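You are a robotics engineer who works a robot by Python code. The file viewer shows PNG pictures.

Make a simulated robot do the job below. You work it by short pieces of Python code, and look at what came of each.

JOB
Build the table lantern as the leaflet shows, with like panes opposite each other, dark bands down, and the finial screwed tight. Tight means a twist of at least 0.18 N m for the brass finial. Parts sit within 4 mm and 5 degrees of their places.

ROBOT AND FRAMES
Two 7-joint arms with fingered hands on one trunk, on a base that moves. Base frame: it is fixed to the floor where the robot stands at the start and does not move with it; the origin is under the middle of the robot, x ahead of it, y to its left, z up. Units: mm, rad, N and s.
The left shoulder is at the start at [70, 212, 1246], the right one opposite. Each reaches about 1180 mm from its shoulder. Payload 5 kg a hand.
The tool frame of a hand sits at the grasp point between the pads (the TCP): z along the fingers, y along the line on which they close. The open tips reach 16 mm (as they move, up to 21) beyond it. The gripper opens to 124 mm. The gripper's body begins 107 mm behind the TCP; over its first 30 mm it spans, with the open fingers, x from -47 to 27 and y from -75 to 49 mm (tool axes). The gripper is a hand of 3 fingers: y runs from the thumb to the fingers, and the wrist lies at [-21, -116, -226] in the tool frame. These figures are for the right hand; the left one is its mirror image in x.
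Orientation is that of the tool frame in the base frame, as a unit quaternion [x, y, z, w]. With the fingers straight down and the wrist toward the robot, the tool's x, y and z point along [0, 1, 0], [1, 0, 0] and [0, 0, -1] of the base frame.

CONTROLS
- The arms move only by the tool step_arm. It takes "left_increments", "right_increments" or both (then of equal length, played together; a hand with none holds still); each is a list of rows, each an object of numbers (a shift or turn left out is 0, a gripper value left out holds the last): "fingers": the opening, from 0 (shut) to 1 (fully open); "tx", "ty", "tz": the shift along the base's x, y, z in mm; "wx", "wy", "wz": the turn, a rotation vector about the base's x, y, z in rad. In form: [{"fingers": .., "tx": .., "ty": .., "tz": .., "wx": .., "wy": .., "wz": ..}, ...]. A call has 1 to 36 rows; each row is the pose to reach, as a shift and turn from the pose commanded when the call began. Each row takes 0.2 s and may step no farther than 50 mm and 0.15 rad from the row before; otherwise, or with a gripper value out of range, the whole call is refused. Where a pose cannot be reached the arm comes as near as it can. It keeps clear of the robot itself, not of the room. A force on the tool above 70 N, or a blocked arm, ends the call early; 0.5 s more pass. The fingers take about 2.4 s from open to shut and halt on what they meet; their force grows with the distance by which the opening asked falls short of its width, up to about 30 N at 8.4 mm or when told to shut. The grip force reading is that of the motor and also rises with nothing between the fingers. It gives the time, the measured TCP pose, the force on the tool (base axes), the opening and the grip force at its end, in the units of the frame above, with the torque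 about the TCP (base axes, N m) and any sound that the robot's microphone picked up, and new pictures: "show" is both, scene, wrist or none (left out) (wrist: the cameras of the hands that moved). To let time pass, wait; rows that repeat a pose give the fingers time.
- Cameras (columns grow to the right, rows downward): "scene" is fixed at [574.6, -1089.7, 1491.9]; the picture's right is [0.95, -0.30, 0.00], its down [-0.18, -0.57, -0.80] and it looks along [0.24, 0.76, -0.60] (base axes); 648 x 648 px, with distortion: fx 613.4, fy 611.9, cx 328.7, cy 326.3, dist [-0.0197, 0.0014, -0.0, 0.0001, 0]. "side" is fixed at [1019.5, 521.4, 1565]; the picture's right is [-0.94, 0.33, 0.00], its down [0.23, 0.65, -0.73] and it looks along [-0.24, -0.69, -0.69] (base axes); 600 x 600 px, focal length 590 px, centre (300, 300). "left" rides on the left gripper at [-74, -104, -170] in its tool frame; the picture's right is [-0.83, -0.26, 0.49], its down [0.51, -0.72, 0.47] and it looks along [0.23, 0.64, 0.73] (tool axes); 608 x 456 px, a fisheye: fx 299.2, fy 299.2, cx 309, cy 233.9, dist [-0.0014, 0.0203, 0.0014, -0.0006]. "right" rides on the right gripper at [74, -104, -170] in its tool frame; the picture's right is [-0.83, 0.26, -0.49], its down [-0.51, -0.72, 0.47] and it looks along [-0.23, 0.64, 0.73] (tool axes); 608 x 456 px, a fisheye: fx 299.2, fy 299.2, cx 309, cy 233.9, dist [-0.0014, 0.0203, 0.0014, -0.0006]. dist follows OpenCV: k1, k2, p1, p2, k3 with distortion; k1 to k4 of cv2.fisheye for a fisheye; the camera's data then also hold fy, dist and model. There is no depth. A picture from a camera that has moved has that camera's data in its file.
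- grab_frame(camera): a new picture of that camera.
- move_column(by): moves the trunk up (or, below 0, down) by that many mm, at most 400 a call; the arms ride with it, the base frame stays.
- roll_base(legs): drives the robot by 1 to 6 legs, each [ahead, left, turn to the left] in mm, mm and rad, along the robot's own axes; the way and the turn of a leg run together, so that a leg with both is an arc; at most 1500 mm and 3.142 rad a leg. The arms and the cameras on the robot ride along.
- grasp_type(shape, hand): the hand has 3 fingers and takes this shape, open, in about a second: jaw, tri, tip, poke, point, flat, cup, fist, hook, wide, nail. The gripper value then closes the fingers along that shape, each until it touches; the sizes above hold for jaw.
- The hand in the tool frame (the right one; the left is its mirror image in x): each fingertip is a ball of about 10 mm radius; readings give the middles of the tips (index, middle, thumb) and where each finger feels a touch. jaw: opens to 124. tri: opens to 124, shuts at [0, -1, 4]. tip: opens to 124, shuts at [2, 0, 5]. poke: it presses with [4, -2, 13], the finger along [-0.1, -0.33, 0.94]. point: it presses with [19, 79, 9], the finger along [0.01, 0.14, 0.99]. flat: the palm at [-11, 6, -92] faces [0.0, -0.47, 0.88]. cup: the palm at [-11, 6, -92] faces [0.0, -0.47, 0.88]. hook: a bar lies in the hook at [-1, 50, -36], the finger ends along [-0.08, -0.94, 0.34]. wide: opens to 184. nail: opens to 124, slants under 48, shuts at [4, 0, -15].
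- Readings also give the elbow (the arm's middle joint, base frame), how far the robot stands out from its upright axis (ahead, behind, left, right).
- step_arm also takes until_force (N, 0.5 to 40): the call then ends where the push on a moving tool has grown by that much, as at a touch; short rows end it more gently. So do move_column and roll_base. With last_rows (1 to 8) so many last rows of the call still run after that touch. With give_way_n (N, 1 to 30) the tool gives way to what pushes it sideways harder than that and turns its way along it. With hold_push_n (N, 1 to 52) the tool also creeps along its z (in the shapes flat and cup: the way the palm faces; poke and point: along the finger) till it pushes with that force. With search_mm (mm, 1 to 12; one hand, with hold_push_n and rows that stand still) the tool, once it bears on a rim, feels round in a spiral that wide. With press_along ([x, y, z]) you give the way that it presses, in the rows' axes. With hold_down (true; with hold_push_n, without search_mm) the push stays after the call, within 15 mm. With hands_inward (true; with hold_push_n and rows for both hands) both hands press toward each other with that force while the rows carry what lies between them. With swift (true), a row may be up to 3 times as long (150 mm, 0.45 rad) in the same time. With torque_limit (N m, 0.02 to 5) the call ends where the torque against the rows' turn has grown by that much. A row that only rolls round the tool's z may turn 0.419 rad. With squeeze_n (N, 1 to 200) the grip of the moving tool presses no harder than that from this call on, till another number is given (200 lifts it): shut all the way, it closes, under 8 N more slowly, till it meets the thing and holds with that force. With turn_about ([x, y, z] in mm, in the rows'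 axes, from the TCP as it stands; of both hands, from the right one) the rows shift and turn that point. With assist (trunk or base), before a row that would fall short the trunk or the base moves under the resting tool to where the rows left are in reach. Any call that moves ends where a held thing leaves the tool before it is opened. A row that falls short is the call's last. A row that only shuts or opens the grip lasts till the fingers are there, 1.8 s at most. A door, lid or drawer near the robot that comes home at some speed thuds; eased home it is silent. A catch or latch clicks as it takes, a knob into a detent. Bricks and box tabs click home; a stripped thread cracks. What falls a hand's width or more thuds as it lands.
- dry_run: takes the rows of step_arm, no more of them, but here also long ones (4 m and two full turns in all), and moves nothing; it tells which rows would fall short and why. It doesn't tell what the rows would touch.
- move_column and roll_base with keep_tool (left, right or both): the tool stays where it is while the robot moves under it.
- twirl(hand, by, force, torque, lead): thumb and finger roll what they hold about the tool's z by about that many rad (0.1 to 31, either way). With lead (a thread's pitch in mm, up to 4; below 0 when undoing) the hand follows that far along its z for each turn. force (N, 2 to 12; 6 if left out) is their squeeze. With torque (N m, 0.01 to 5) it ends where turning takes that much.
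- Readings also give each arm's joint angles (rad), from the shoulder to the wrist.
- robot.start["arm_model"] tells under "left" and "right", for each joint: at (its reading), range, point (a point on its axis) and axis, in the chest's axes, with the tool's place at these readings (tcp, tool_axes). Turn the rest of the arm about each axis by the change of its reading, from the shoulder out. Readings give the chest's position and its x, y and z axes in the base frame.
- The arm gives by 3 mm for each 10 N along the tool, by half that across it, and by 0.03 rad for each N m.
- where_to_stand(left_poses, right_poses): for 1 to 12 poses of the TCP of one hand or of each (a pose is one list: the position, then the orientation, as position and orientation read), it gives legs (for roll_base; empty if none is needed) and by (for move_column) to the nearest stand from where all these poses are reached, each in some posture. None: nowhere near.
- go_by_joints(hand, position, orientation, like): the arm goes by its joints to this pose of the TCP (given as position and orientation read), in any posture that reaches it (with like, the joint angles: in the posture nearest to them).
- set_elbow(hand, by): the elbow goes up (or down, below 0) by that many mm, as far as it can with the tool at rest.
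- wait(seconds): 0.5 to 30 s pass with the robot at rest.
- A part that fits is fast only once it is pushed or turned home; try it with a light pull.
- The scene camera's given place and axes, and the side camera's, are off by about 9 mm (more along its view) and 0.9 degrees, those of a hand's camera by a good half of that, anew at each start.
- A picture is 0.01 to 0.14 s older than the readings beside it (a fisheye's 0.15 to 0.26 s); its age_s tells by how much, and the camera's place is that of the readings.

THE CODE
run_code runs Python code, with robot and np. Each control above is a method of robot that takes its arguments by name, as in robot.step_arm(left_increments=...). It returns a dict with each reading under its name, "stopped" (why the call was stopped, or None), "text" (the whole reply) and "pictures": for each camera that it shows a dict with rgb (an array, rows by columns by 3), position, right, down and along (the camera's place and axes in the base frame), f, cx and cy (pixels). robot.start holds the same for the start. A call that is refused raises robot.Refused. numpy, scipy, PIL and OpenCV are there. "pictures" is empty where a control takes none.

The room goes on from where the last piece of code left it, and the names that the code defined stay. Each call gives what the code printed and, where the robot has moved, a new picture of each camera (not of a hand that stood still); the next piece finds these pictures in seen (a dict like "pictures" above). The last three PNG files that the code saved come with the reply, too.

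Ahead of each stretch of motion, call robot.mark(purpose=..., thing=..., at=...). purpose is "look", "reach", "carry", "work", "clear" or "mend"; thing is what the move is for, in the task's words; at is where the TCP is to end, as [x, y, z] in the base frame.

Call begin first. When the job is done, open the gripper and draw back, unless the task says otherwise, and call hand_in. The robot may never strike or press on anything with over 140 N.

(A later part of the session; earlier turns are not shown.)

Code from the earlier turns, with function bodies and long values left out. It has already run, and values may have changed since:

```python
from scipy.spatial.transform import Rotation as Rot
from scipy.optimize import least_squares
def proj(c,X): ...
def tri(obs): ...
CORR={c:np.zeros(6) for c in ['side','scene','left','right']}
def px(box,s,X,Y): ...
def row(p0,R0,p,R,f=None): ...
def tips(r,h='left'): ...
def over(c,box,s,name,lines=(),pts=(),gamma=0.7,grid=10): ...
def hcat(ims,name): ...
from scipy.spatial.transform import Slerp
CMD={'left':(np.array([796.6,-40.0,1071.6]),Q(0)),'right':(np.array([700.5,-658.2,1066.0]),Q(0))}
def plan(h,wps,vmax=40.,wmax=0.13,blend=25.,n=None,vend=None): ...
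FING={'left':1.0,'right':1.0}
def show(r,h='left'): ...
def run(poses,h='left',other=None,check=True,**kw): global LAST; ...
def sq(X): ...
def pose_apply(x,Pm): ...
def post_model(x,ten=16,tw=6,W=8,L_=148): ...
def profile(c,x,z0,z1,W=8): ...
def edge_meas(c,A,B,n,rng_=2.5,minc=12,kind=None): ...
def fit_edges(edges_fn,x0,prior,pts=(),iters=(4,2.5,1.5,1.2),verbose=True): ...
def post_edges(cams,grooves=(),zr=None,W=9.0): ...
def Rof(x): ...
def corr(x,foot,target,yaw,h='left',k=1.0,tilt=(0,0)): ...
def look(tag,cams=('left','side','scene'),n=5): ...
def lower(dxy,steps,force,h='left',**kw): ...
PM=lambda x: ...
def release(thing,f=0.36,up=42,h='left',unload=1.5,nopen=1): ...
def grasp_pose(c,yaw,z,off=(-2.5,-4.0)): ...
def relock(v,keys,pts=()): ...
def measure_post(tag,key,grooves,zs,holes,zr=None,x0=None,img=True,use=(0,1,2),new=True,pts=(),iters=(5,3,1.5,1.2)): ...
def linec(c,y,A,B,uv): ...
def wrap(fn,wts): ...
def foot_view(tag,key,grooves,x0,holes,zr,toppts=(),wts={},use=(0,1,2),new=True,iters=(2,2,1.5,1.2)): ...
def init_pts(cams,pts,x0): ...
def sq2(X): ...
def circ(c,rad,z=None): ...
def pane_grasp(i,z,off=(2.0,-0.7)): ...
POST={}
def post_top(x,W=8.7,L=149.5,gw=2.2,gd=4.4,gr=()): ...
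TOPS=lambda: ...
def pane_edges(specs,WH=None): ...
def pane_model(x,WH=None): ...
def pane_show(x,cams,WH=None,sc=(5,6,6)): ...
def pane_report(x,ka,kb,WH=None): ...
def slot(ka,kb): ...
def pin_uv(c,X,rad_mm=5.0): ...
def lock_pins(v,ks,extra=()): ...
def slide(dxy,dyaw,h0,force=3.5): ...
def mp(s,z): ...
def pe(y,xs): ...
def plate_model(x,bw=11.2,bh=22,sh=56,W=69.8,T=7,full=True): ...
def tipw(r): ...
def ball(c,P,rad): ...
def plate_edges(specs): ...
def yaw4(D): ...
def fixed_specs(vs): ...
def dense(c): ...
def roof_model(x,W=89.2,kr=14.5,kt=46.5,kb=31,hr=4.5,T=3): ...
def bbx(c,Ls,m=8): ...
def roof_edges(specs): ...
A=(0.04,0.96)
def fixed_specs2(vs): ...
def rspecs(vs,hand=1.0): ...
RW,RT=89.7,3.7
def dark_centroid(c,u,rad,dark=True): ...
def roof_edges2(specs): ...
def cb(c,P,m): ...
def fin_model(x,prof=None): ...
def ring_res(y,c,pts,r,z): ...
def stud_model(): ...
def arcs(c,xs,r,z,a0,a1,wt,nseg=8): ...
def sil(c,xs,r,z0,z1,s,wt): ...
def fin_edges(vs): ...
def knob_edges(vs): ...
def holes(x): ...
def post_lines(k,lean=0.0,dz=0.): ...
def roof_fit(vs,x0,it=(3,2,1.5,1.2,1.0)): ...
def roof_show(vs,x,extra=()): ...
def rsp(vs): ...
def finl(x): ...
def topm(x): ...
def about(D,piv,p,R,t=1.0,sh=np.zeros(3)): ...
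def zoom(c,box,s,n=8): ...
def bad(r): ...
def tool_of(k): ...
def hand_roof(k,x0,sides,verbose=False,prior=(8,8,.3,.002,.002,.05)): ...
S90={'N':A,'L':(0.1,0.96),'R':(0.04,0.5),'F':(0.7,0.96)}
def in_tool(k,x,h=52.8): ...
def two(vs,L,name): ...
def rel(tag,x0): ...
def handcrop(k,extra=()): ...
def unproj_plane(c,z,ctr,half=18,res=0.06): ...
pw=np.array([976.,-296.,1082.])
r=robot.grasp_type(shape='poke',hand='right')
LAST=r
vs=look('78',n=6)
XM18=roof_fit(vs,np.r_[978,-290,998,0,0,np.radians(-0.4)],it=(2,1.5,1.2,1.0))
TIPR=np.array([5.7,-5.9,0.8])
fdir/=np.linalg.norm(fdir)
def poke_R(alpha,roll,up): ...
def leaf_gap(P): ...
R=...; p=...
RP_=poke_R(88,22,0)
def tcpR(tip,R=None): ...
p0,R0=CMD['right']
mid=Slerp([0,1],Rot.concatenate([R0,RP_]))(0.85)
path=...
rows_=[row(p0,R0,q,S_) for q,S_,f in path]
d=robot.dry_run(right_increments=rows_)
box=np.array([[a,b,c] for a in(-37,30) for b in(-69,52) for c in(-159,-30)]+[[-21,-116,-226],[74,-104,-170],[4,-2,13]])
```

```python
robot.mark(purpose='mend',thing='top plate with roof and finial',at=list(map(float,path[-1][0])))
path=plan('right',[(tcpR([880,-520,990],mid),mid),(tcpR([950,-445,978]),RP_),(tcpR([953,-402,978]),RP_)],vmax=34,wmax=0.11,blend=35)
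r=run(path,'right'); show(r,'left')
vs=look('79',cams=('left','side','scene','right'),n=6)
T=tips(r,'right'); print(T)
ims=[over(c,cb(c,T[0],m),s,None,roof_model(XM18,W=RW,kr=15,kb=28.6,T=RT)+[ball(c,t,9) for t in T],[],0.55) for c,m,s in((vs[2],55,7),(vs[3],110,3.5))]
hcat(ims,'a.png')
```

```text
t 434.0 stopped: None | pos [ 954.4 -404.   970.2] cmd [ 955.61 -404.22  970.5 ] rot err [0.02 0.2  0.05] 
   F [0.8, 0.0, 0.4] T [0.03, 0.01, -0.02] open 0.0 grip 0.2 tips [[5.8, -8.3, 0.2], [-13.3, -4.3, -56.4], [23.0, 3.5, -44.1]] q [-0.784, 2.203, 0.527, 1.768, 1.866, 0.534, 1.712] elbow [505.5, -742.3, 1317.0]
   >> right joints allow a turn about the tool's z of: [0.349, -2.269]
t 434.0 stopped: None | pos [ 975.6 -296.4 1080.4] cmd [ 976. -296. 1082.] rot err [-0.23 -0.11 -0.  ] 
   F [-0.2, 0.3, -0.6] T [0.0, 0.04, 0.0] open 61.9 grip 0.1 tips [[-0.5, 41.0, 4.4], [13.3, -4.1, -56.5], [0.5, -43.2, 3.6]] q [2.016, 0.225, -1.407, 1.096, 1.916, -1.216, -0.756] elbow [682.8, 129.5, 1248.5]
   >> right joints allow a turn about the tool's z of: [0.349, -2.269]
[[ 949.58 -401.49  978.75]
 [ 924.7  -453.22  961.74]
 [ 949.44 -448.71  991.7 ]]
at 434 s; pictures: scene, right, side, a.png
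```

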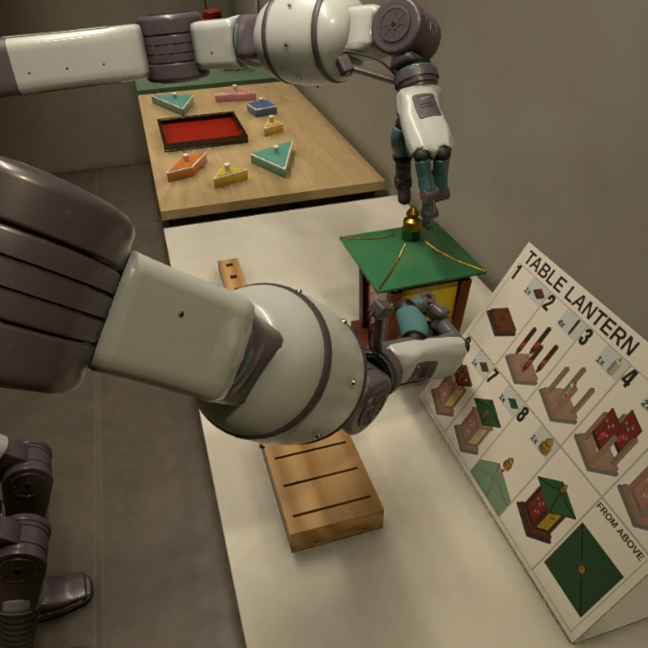

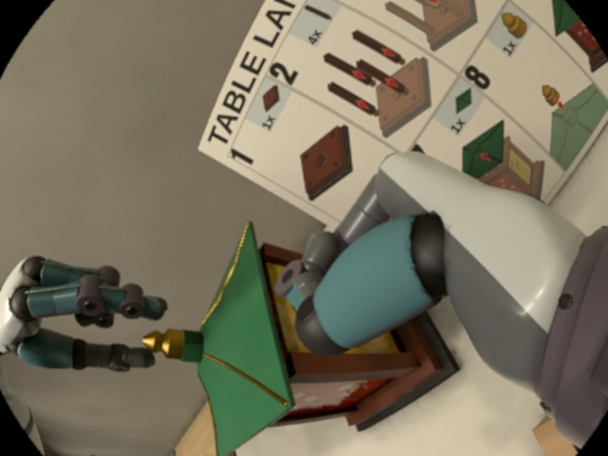

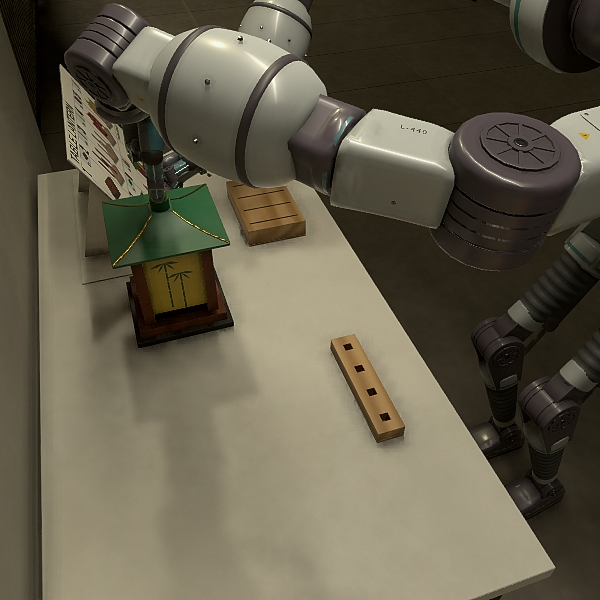

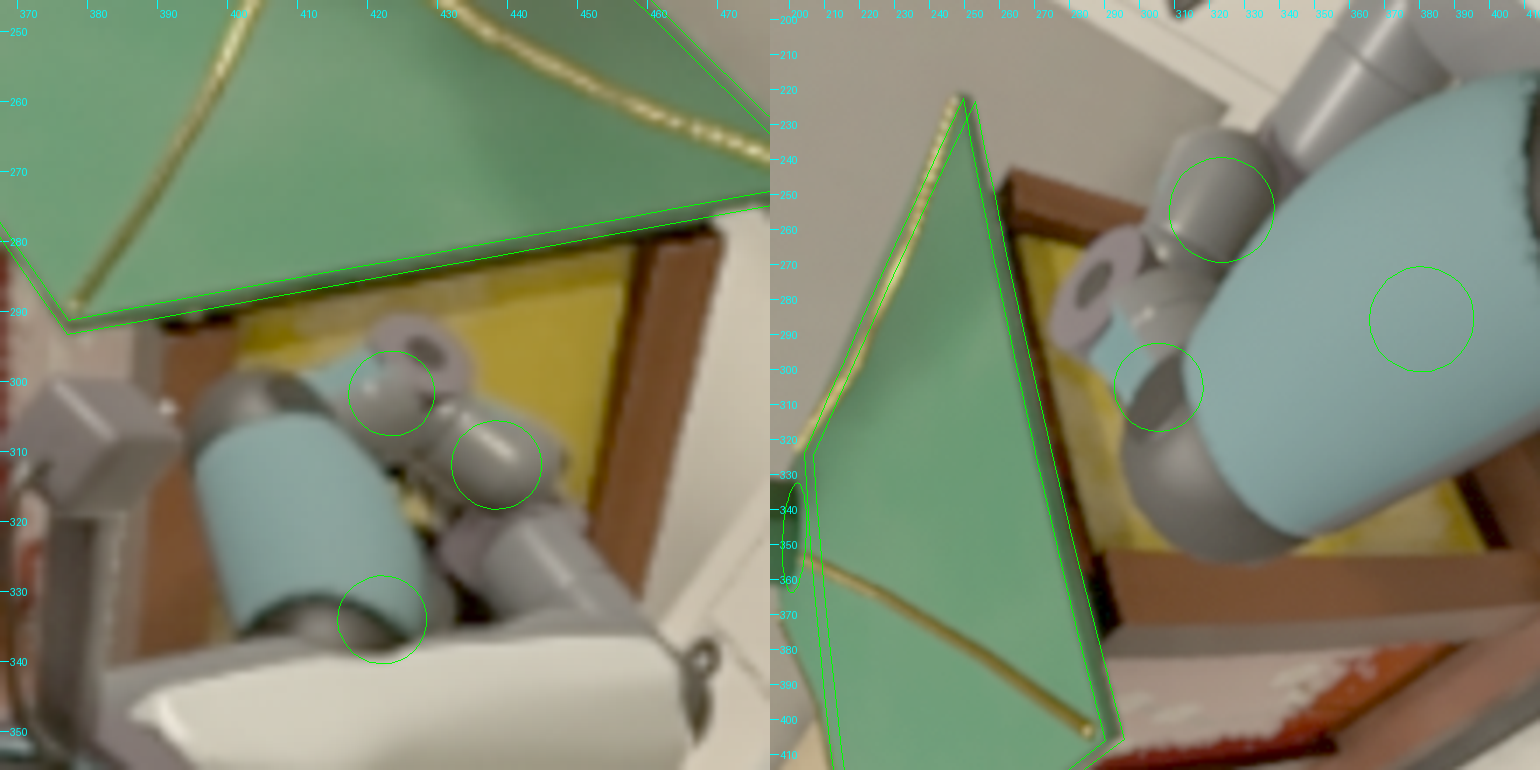

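```python
for n,a,b in (('IP hub',(426.5,296),(286.5,274)),('IP far',(427,298),(288,277)),('MCP ball',(405,309),(318,332)),('thumb tip',(437,312),(323,250))):
    print(n,tri([(vs[2],a),(vs[3],b)]))
over(vs[0],(230,130,420,300),6,'a.png',[ball(vs[0],t,9) for t in T],[],0.55)
over(vs[1],(140,130,230,210),10,'b.png',[ball(vs[1],t,9) for t in T],[],0.55)
```

```text
IP hub [ 929.54 -446.11 1020.95]
IP far [ 932.18 -442.51 1016.27]
MCP ball [ 904.87 -432.51  998.98]
thumb tip [ 942.42 -456.94  999.15]
at 434 s; pictures: a.png, b.png
```

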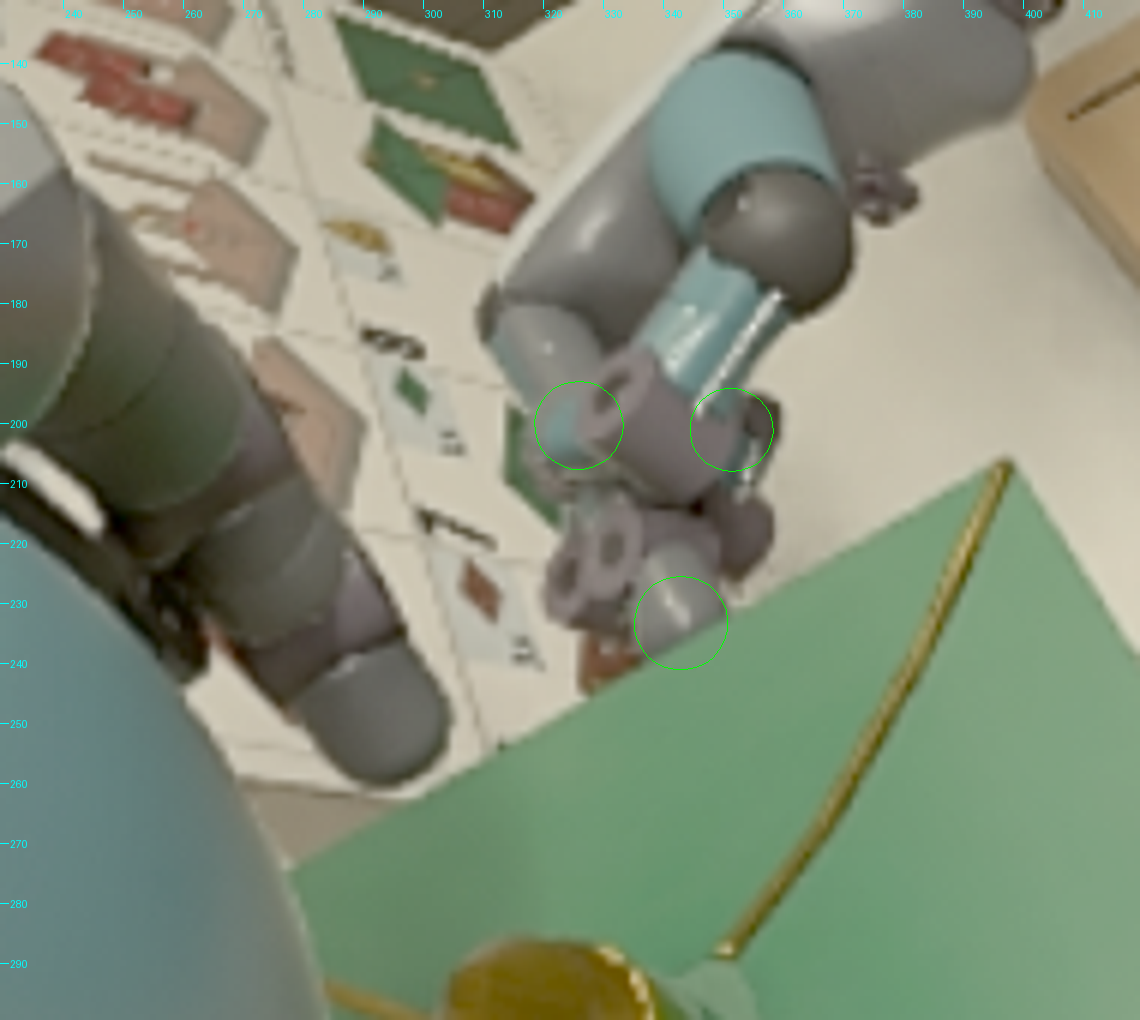

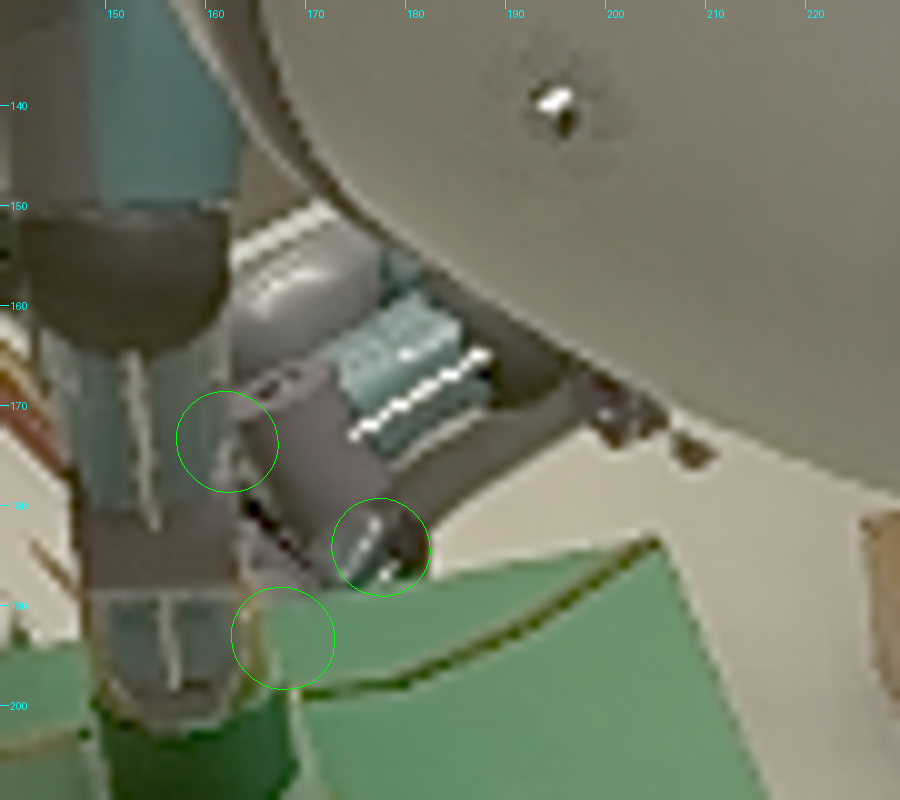

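```python
print(tri([(vs[2],(405,309)),(vs[3],(318,332)),(vs[0],(358,170))]),tri([(vs[2],(426.5,296)),(vs[3],(286.5,274)),(vs[0],(332,195))]))
p,R=CMD['right']
steps=[(0.5,6,0),(1.5,15,0.3),(2,22,1),(2,24.3,3),(2,24.3,6),(2,24.3,9.5),(2,24.3,12),(2,24.3,13),(2,24.3,13),(2,24.3,13)]
robot.mark(purpose='mend',thing='top plate with roof and finial',at=list(map(float,p+steps[-1])))
r=run([(p+s,R,1.0) for s in steps],'right',until_force=6)
print(tips(r,'right'))
def meas(tag,x0,it=(3,2,1.5,1.2,1.0)):
    vs=look(tag,cams=('left','side','scene','right'),n=6)
    sp=[(vs[1],{'F':(0.3,0.96),'L':A,'R':(0.04,0.12),'N':A},1.0),(vs[2],{'N':A,'R':(0.04,0.2),'L':(0.04,0.4),'F':(0.04,0.7)},1.0),(vs[2],{'R':(0.75,0.96)},0.7)]
    x=fit_edges(roof_edges(sp),x0,[8,8,8,.1,.1,.1],iters=it)
    for k,v in holes(x).items(): print(k,'hole - post top',np.round(v-(POST[k][:3]+[0,0,149.5]),1))
    roof_show(vs,x)
    over(vs[3],(190,190,400,456),4.5,'a.png',[],[],0.55)
    return vs,x
vs,XM19=meas('80',XM18+[0,0.5,3,-0.05,0,0],it=(4,3,2,1.5,1.2,1.0))
```

```text
[ 897.03 -445.59 1009.48] [ 938.35 -433.68 1011.39]
t 436.5 stopped: None | pos [ 955.4 -379.7  983.8] cmd [ 957.61 -379.92  983.5 ] rot err [0.02 0.2  0.05] 
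   F [-1.2, 0.1, -0.3] T [-0.02, -0.05, 0.0] open 0.0 grip 0.0 tips [[5.1, 2.7, 5.1], [-13.3, -4.3, -56.4], [8.3, -4.5, -49.5]] q [-0.761, 2.225, 0.532, 1.803, 1.963, 0.529, 1.634] elbow [507.6, -730.2, 1328.0]
   >> left_mean force: [-0.08, -0.36, 0.0]
   >> right joints allow a turn about the tool's z of: [0.349, -5.934]
[[ 961.5  -376.52  987.26]
 [ 925.7  -428.92  975.34]
 [ 936.16 -424.89  995.06]]
fit [ 971.32 -295.66 1001.98] tilt/yaw deg [-1.4   1.87  1.97] shape [] | sd [0.38 0.22 0.13] [0.1  0.12 0.17]
  edge res [(0, 3, -0.42, 0.43), (1, 23, 0.17, 0.32), (2, 14, -0.9, 0.47), (4, 6, 0.12, 0.51), (5, 23, -0.14, 0.3), (6, 22, 0.32, 0.32), (7, 4, 0.08, 0.56), (8, 24, 0.06, 0.38)]
FL hole - post top [-6.4  7.   2.1]
FR hole - post top [-1.2  6.9  4.6]
NL hole - post top [-6.6  1.4  5.8]
NR hole - post top [-1.6  0.8  8.4]
at 439 s; pictures: scene, right, side, b.png, a.png
```

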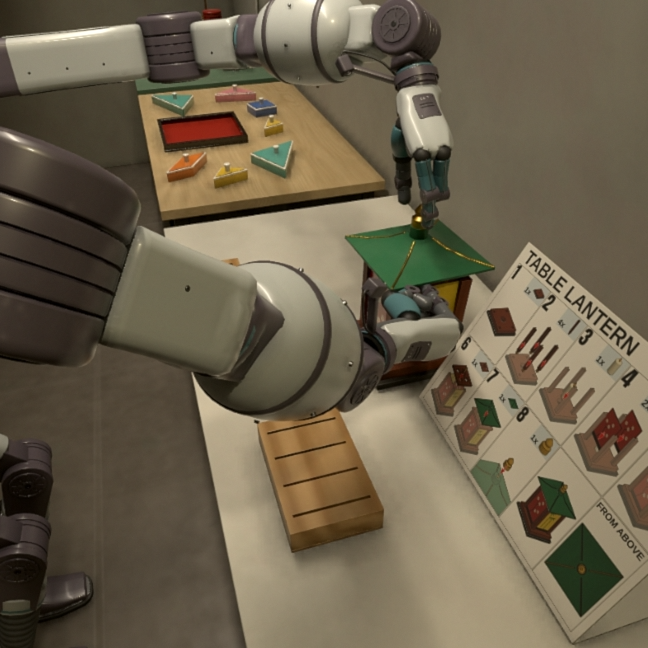

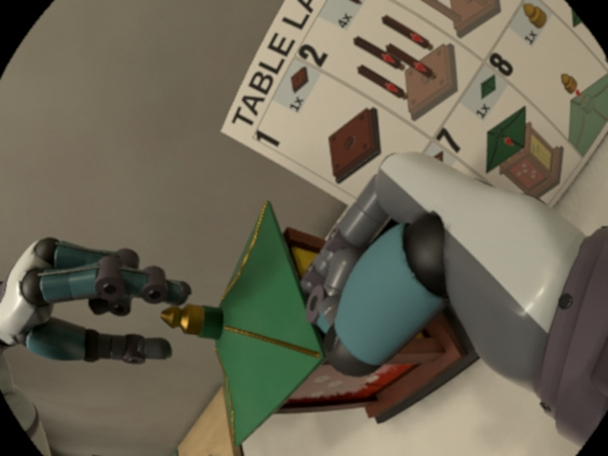

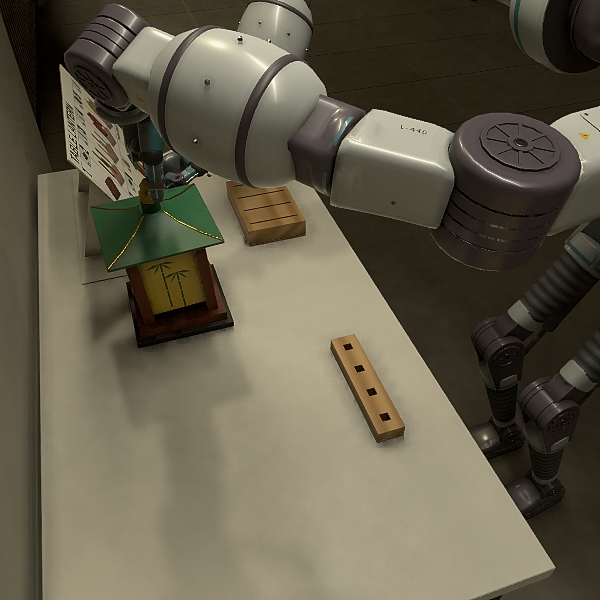

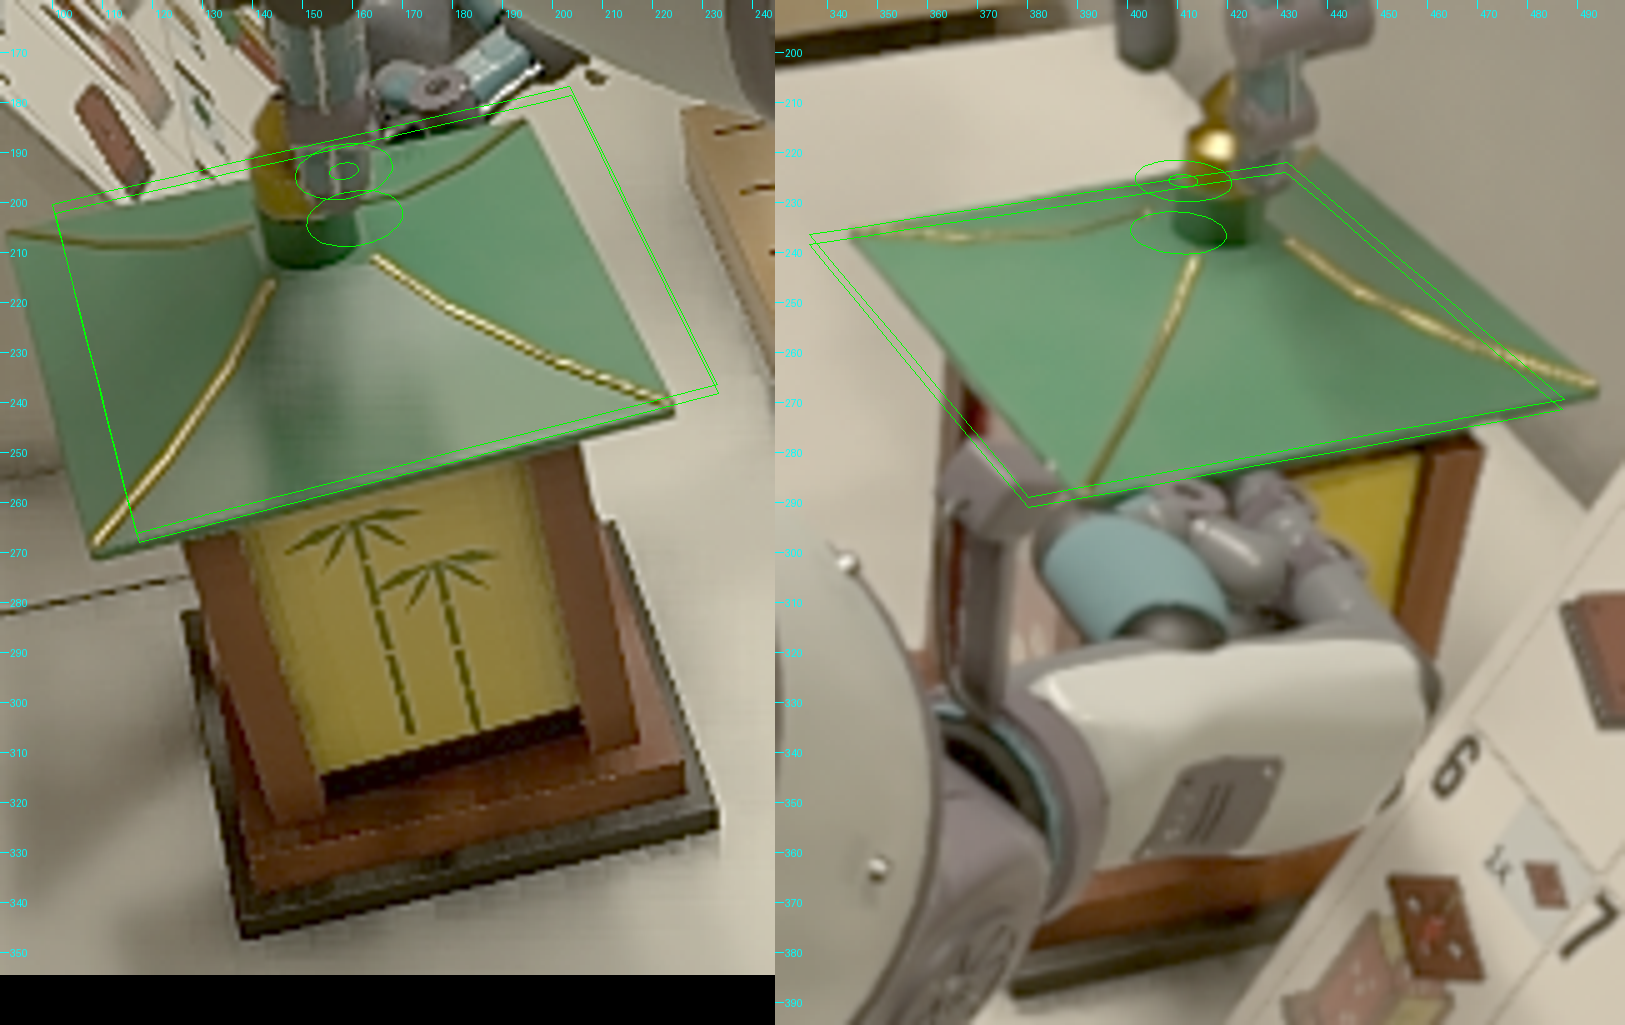

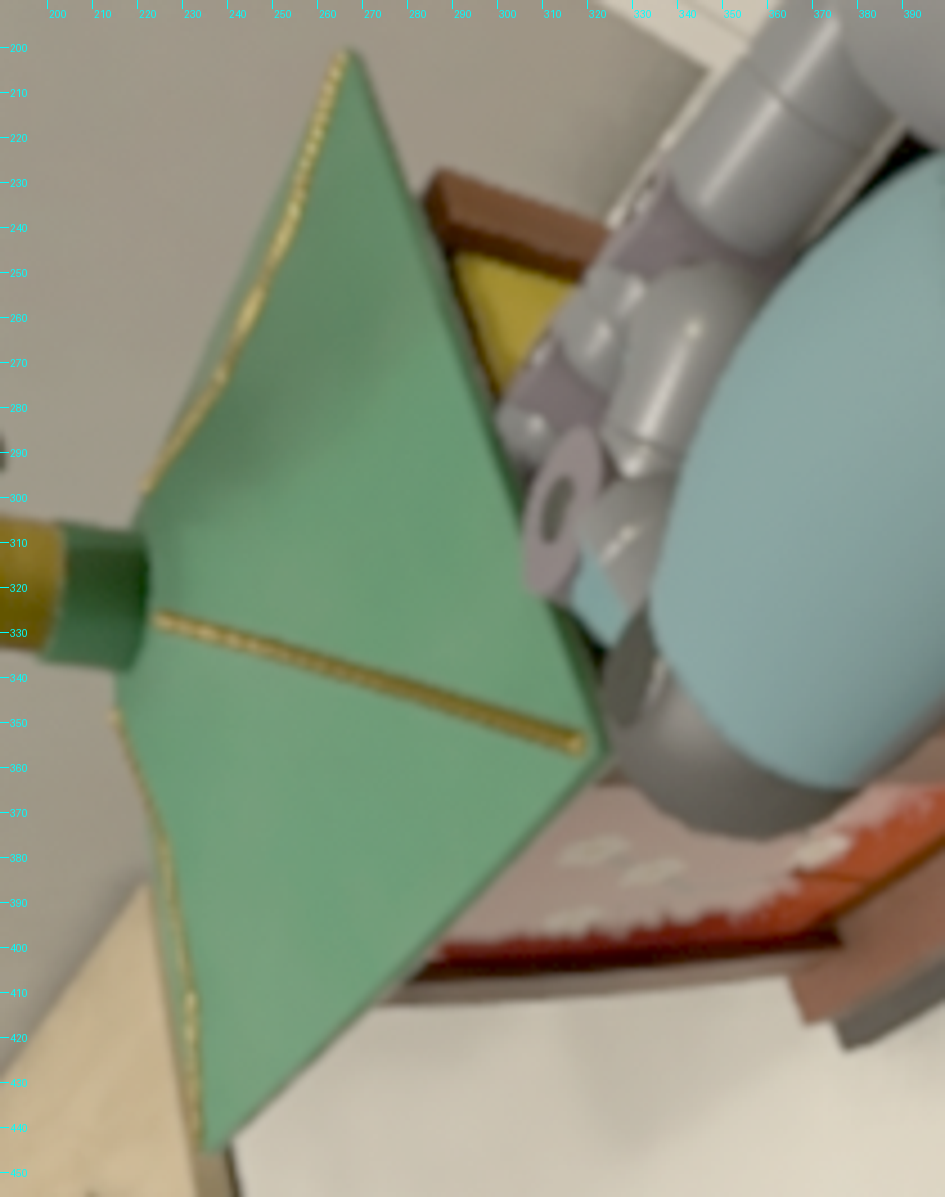

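```python
def corner_fit(obs,x0):
    def f(x): return np.concatenate([proj(c,pose_apply(x,np.array([P_],float)))[0]-uv for c,P_,uv in obs])
    s=least_squares(f,x0,x_scale=[1,1,1,.01,.01,.01]); print('corner res',s.fun.round(1)); return s.x
CN={'FL':(RW,RW,0),'FR':(RW,-RW,0),'NL':(-RW,RW,0),'NR':(-RW,-RW,0)}
bx=lambda X,Y:px((90,160),5,X,Y); sx=lambda X,Y:px((330,190),5,X-775,Y)
x0=corner_fit([(vs[1],CN['FR'],bx(5,231)),(vs[1],CN['FL'],bx(92,549)),(vs[1],CN['NL'],bx(674,403)),(vs[1],CN['NR'],bx(525,119)),(vs[2],CN['NL'],sx(848,231)),(vs[2],CN['FR'],sx(1597,384)),(vs[2],CN['FL'],sx(1315,146))],XM18)
vs,XM19=meas('81',x0,it=(2,1.5,1.2,1.0))
over(vs[0],(150,130,520,456),3.2,'c.png',topm(XM19)+[ball(vs[0],t,9) for t in tips(LAST,'right')],[],0.55)
```

```text
corner res [-0.3 -0.1 -0.4  0.3  0.6  0.3  0.3 -0.4 -0.5 -0.   0.7  0.6 -0.1 -0.5]
fit [ 987.98 -291.09  999.16] tilt/yaw deg [-0.04  1.07  3.17] shape [] | sd [0.1  0.14 0.08] [0.06 0.07 0.1 ]
  edge res [(0, 22, -0.25, 0.2), (1, 22, -0.04, 0.22), (2, 20, -0.02, 0.25), (3, 24, 0.06, 0.06), (4, 18, 0.22, 0.27), (5, 16, -0.04, 0.51), (6, 24, 0.04, 0.14), (7, 24, 0.05, 0.13), (8, 24, 0.08, 0.17)]
FL hole - post top [ 9.3 13.   1.3]
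FR hole - post top [16.7 13.   1.3]
NL hole - post top [9.2 5.1 3.4]
NR hole - post top [16.4  4.6  3.5]
at 439 s; pictures: b.png, a.png, c.png
```

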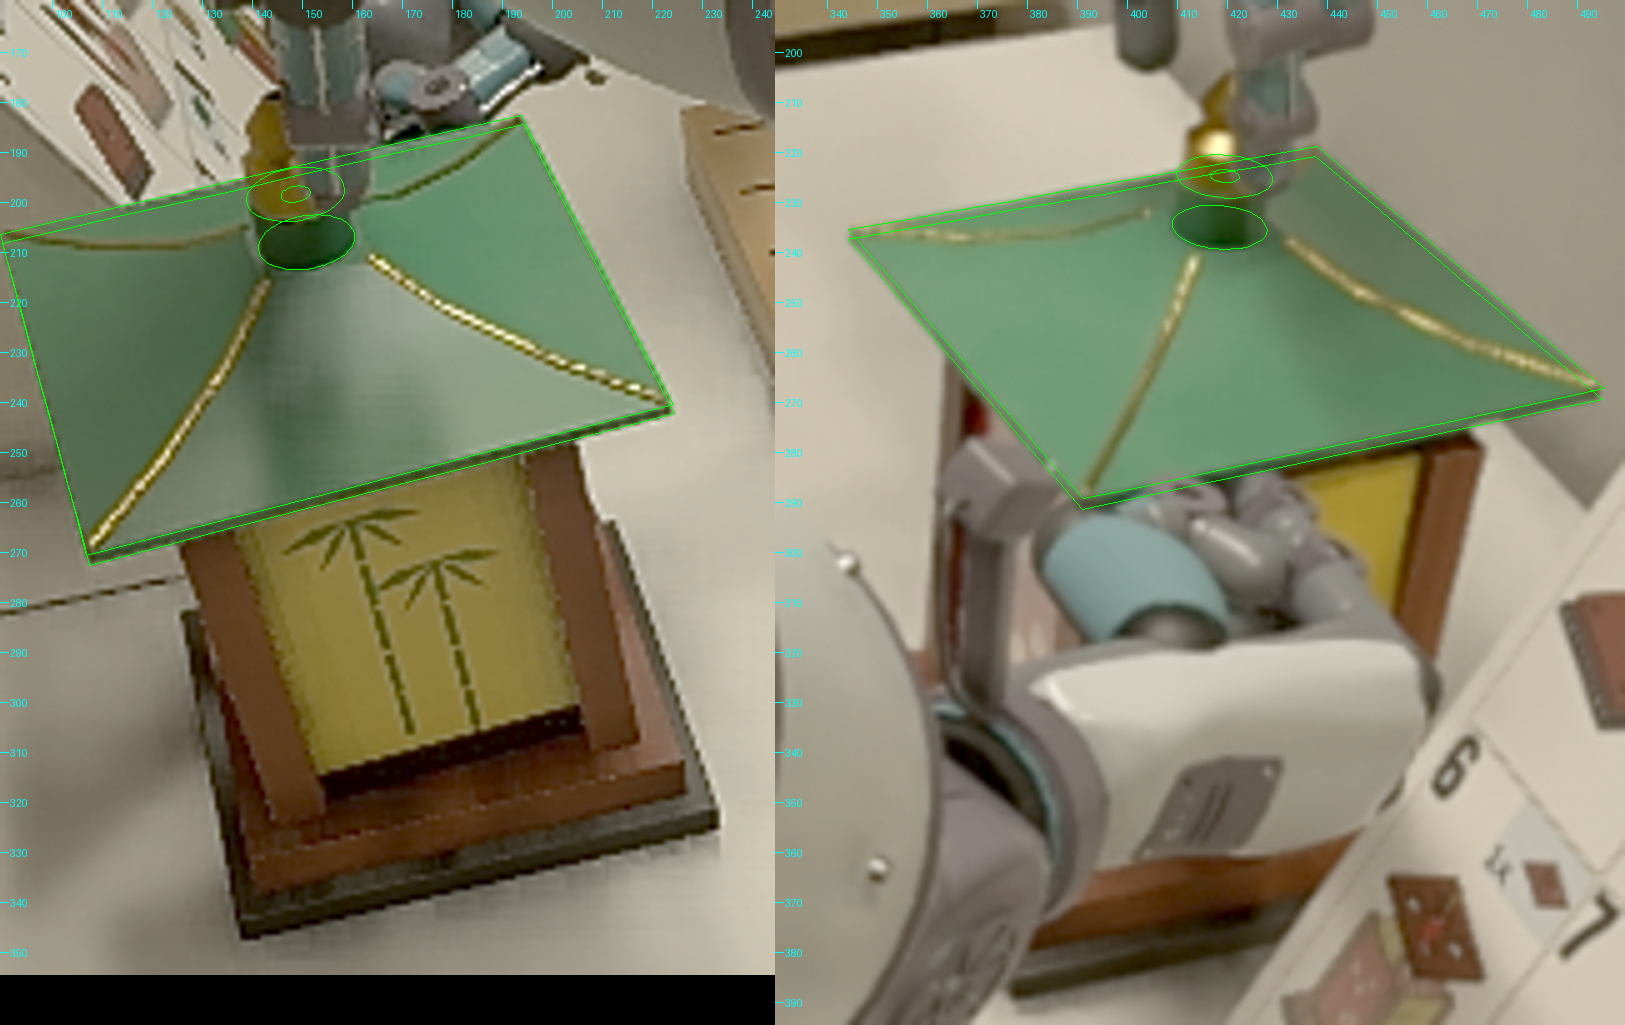

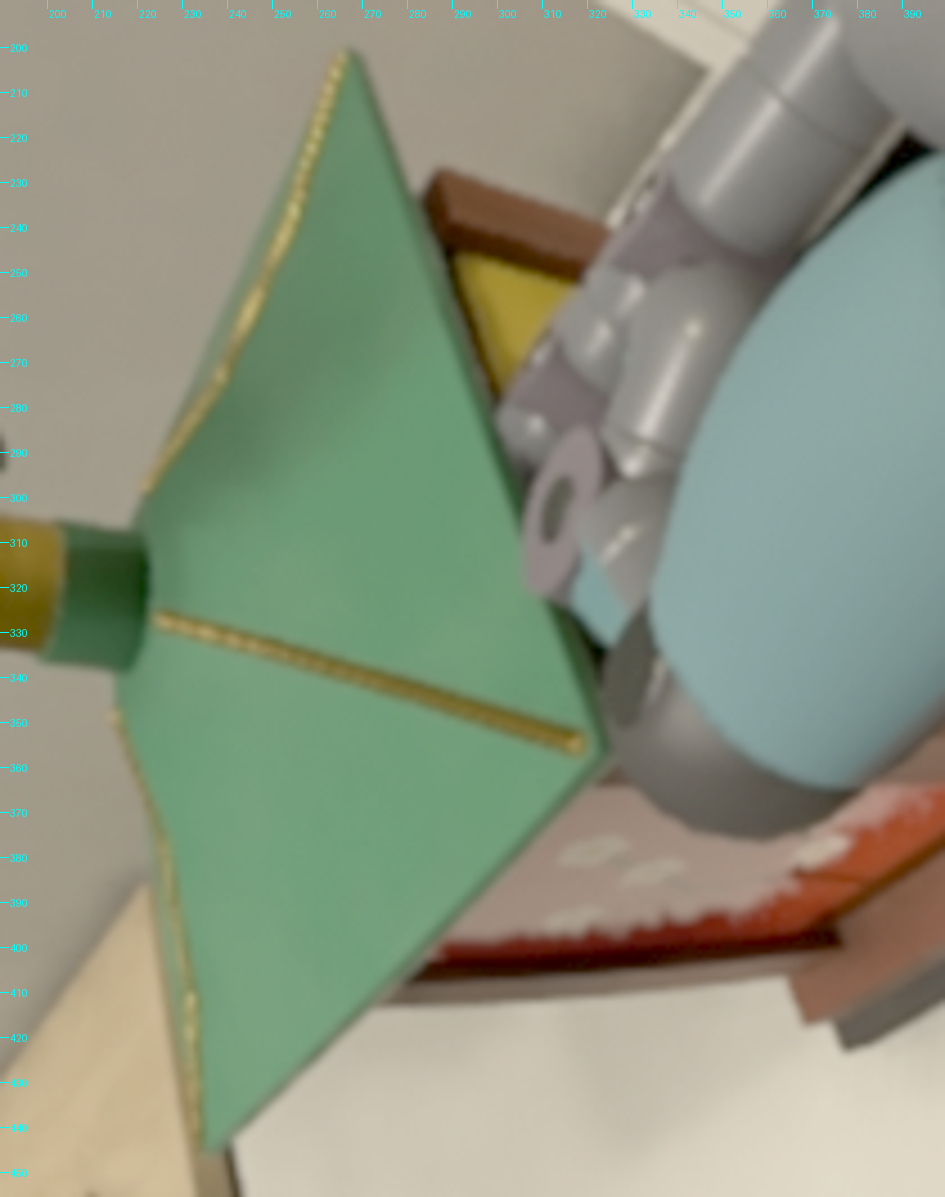

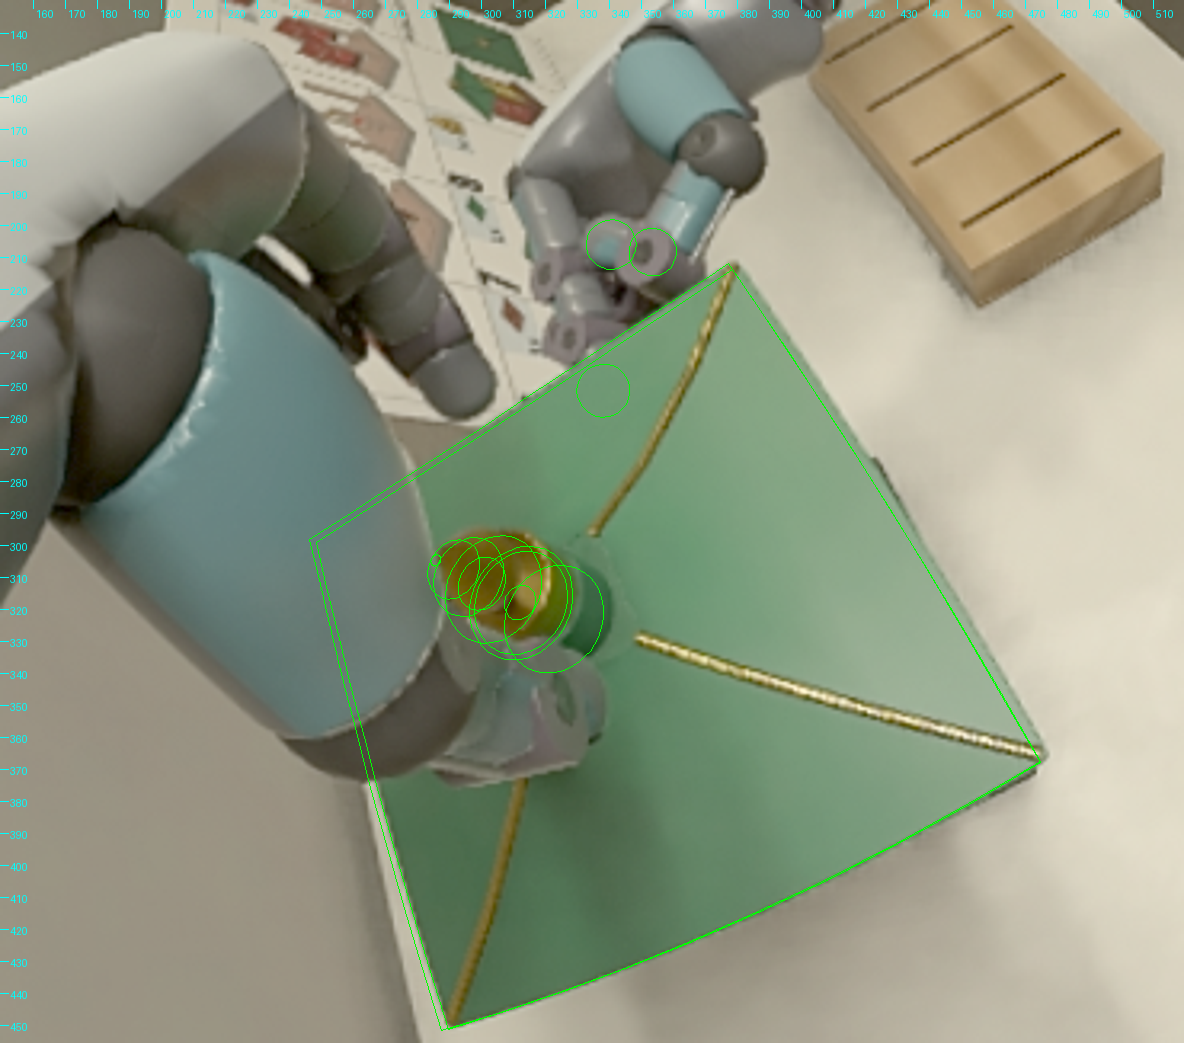

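```python
p,R=CMD['right']
steps=[(-2,0,0.3),(-6,0,1.2),(-10.5,0,2.5),(-14,0,4),(-15,0,5),(-15,0,5),(-15,0,5),(-15,0,5)]
robot.mark(purpose='mend',thing='top plate with roof and finial',at=list(map(float,p+steps[-1])))
r=run([(p+s,R,1.0) for s in steps],'right',until_force=6)
print(tips(r,'right'), r.get('right_mean force'))
def best(vs,cands):
    out=[]
    sp=[(vs[1],{'F':(0.3,0.96),'L':A,'R':(0.04,0.12),'N':A},1.0),(vs[2],{'N':(0.3,0.96),'L':(0.04,0.4),'F':(0.04,0.7),'R':(0.75,0.96)},1.0)]
    for x0 in cands:
        try: out.append(fit_edges(roof_edges(sp),x0,[8,8,8,.1,.1,.1],iters=(6,4,3,2,1.5,1.2),verbose=False))
        except Exception as e: pass
    return out
vs=look('82',cams=('left','side','scene','right'),n=6)
for x in best(vs,[np.r_[976,-290,1000,-0.03,0,0],np.r_[979,-289,1001,-0.04,0,0.02],np.r_[973,-291,999,-0.02,0,-0.02]]): print(x[:3],np.degrees(x[3:]))
XM20=x; roof_show(vs,x); over(vs[3],(190,190,400,456),4.5,'a.png',[],[],0.55)
over(vs[0],(150,130,520,456),3.2,'c.png',topm(x)+[ball(vs[0],t,9) for t in tips(LAST,'right')],[],0.55)
```

```text
t 440.9 stopped: None | pos [ 941.6 -379.2  987.6] cmd [ 942.61 -379.92  988.5 ] rot err [0.02 0.2  0.05] 
   F [-1.3, -0.1, 0.0] T [-0.03, 0.02, 0.01] open 0.0 grip 0.0 tips [[5.1, 2.7, 5.1], [-13.3, -4.3, -56.4], [8.3, -4.5, -49.5]] q [-0.737, 2.204, 0.517, 1.845, 1.986, 0.531, 1.595] elbow [495.4, -740.9, 1329.7]
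   >> left_mean force: [-0.03, 0.19, 0.06]
   >> right joints allow a turn about the tool's z of: [0.349, -6.109]
[[ 947.7  -376.02  991.06]
 [ 911.9  -428.42  979.14]
 [ 922.36 -424.39  998.86]] [-1.34, -0.35, -1.14]
[ 989.16 -291.32 1000.87] [-1.62  1.52  3.52]
[ 989.16 -291.31 1000.87] [-1.62  1.52  3.52]
[ 963.99 -296.08 1004.21] [-2.71  2.27  2.38]
at 441 s; pictures: scene, right, side, b.png, a.png, c.png
```

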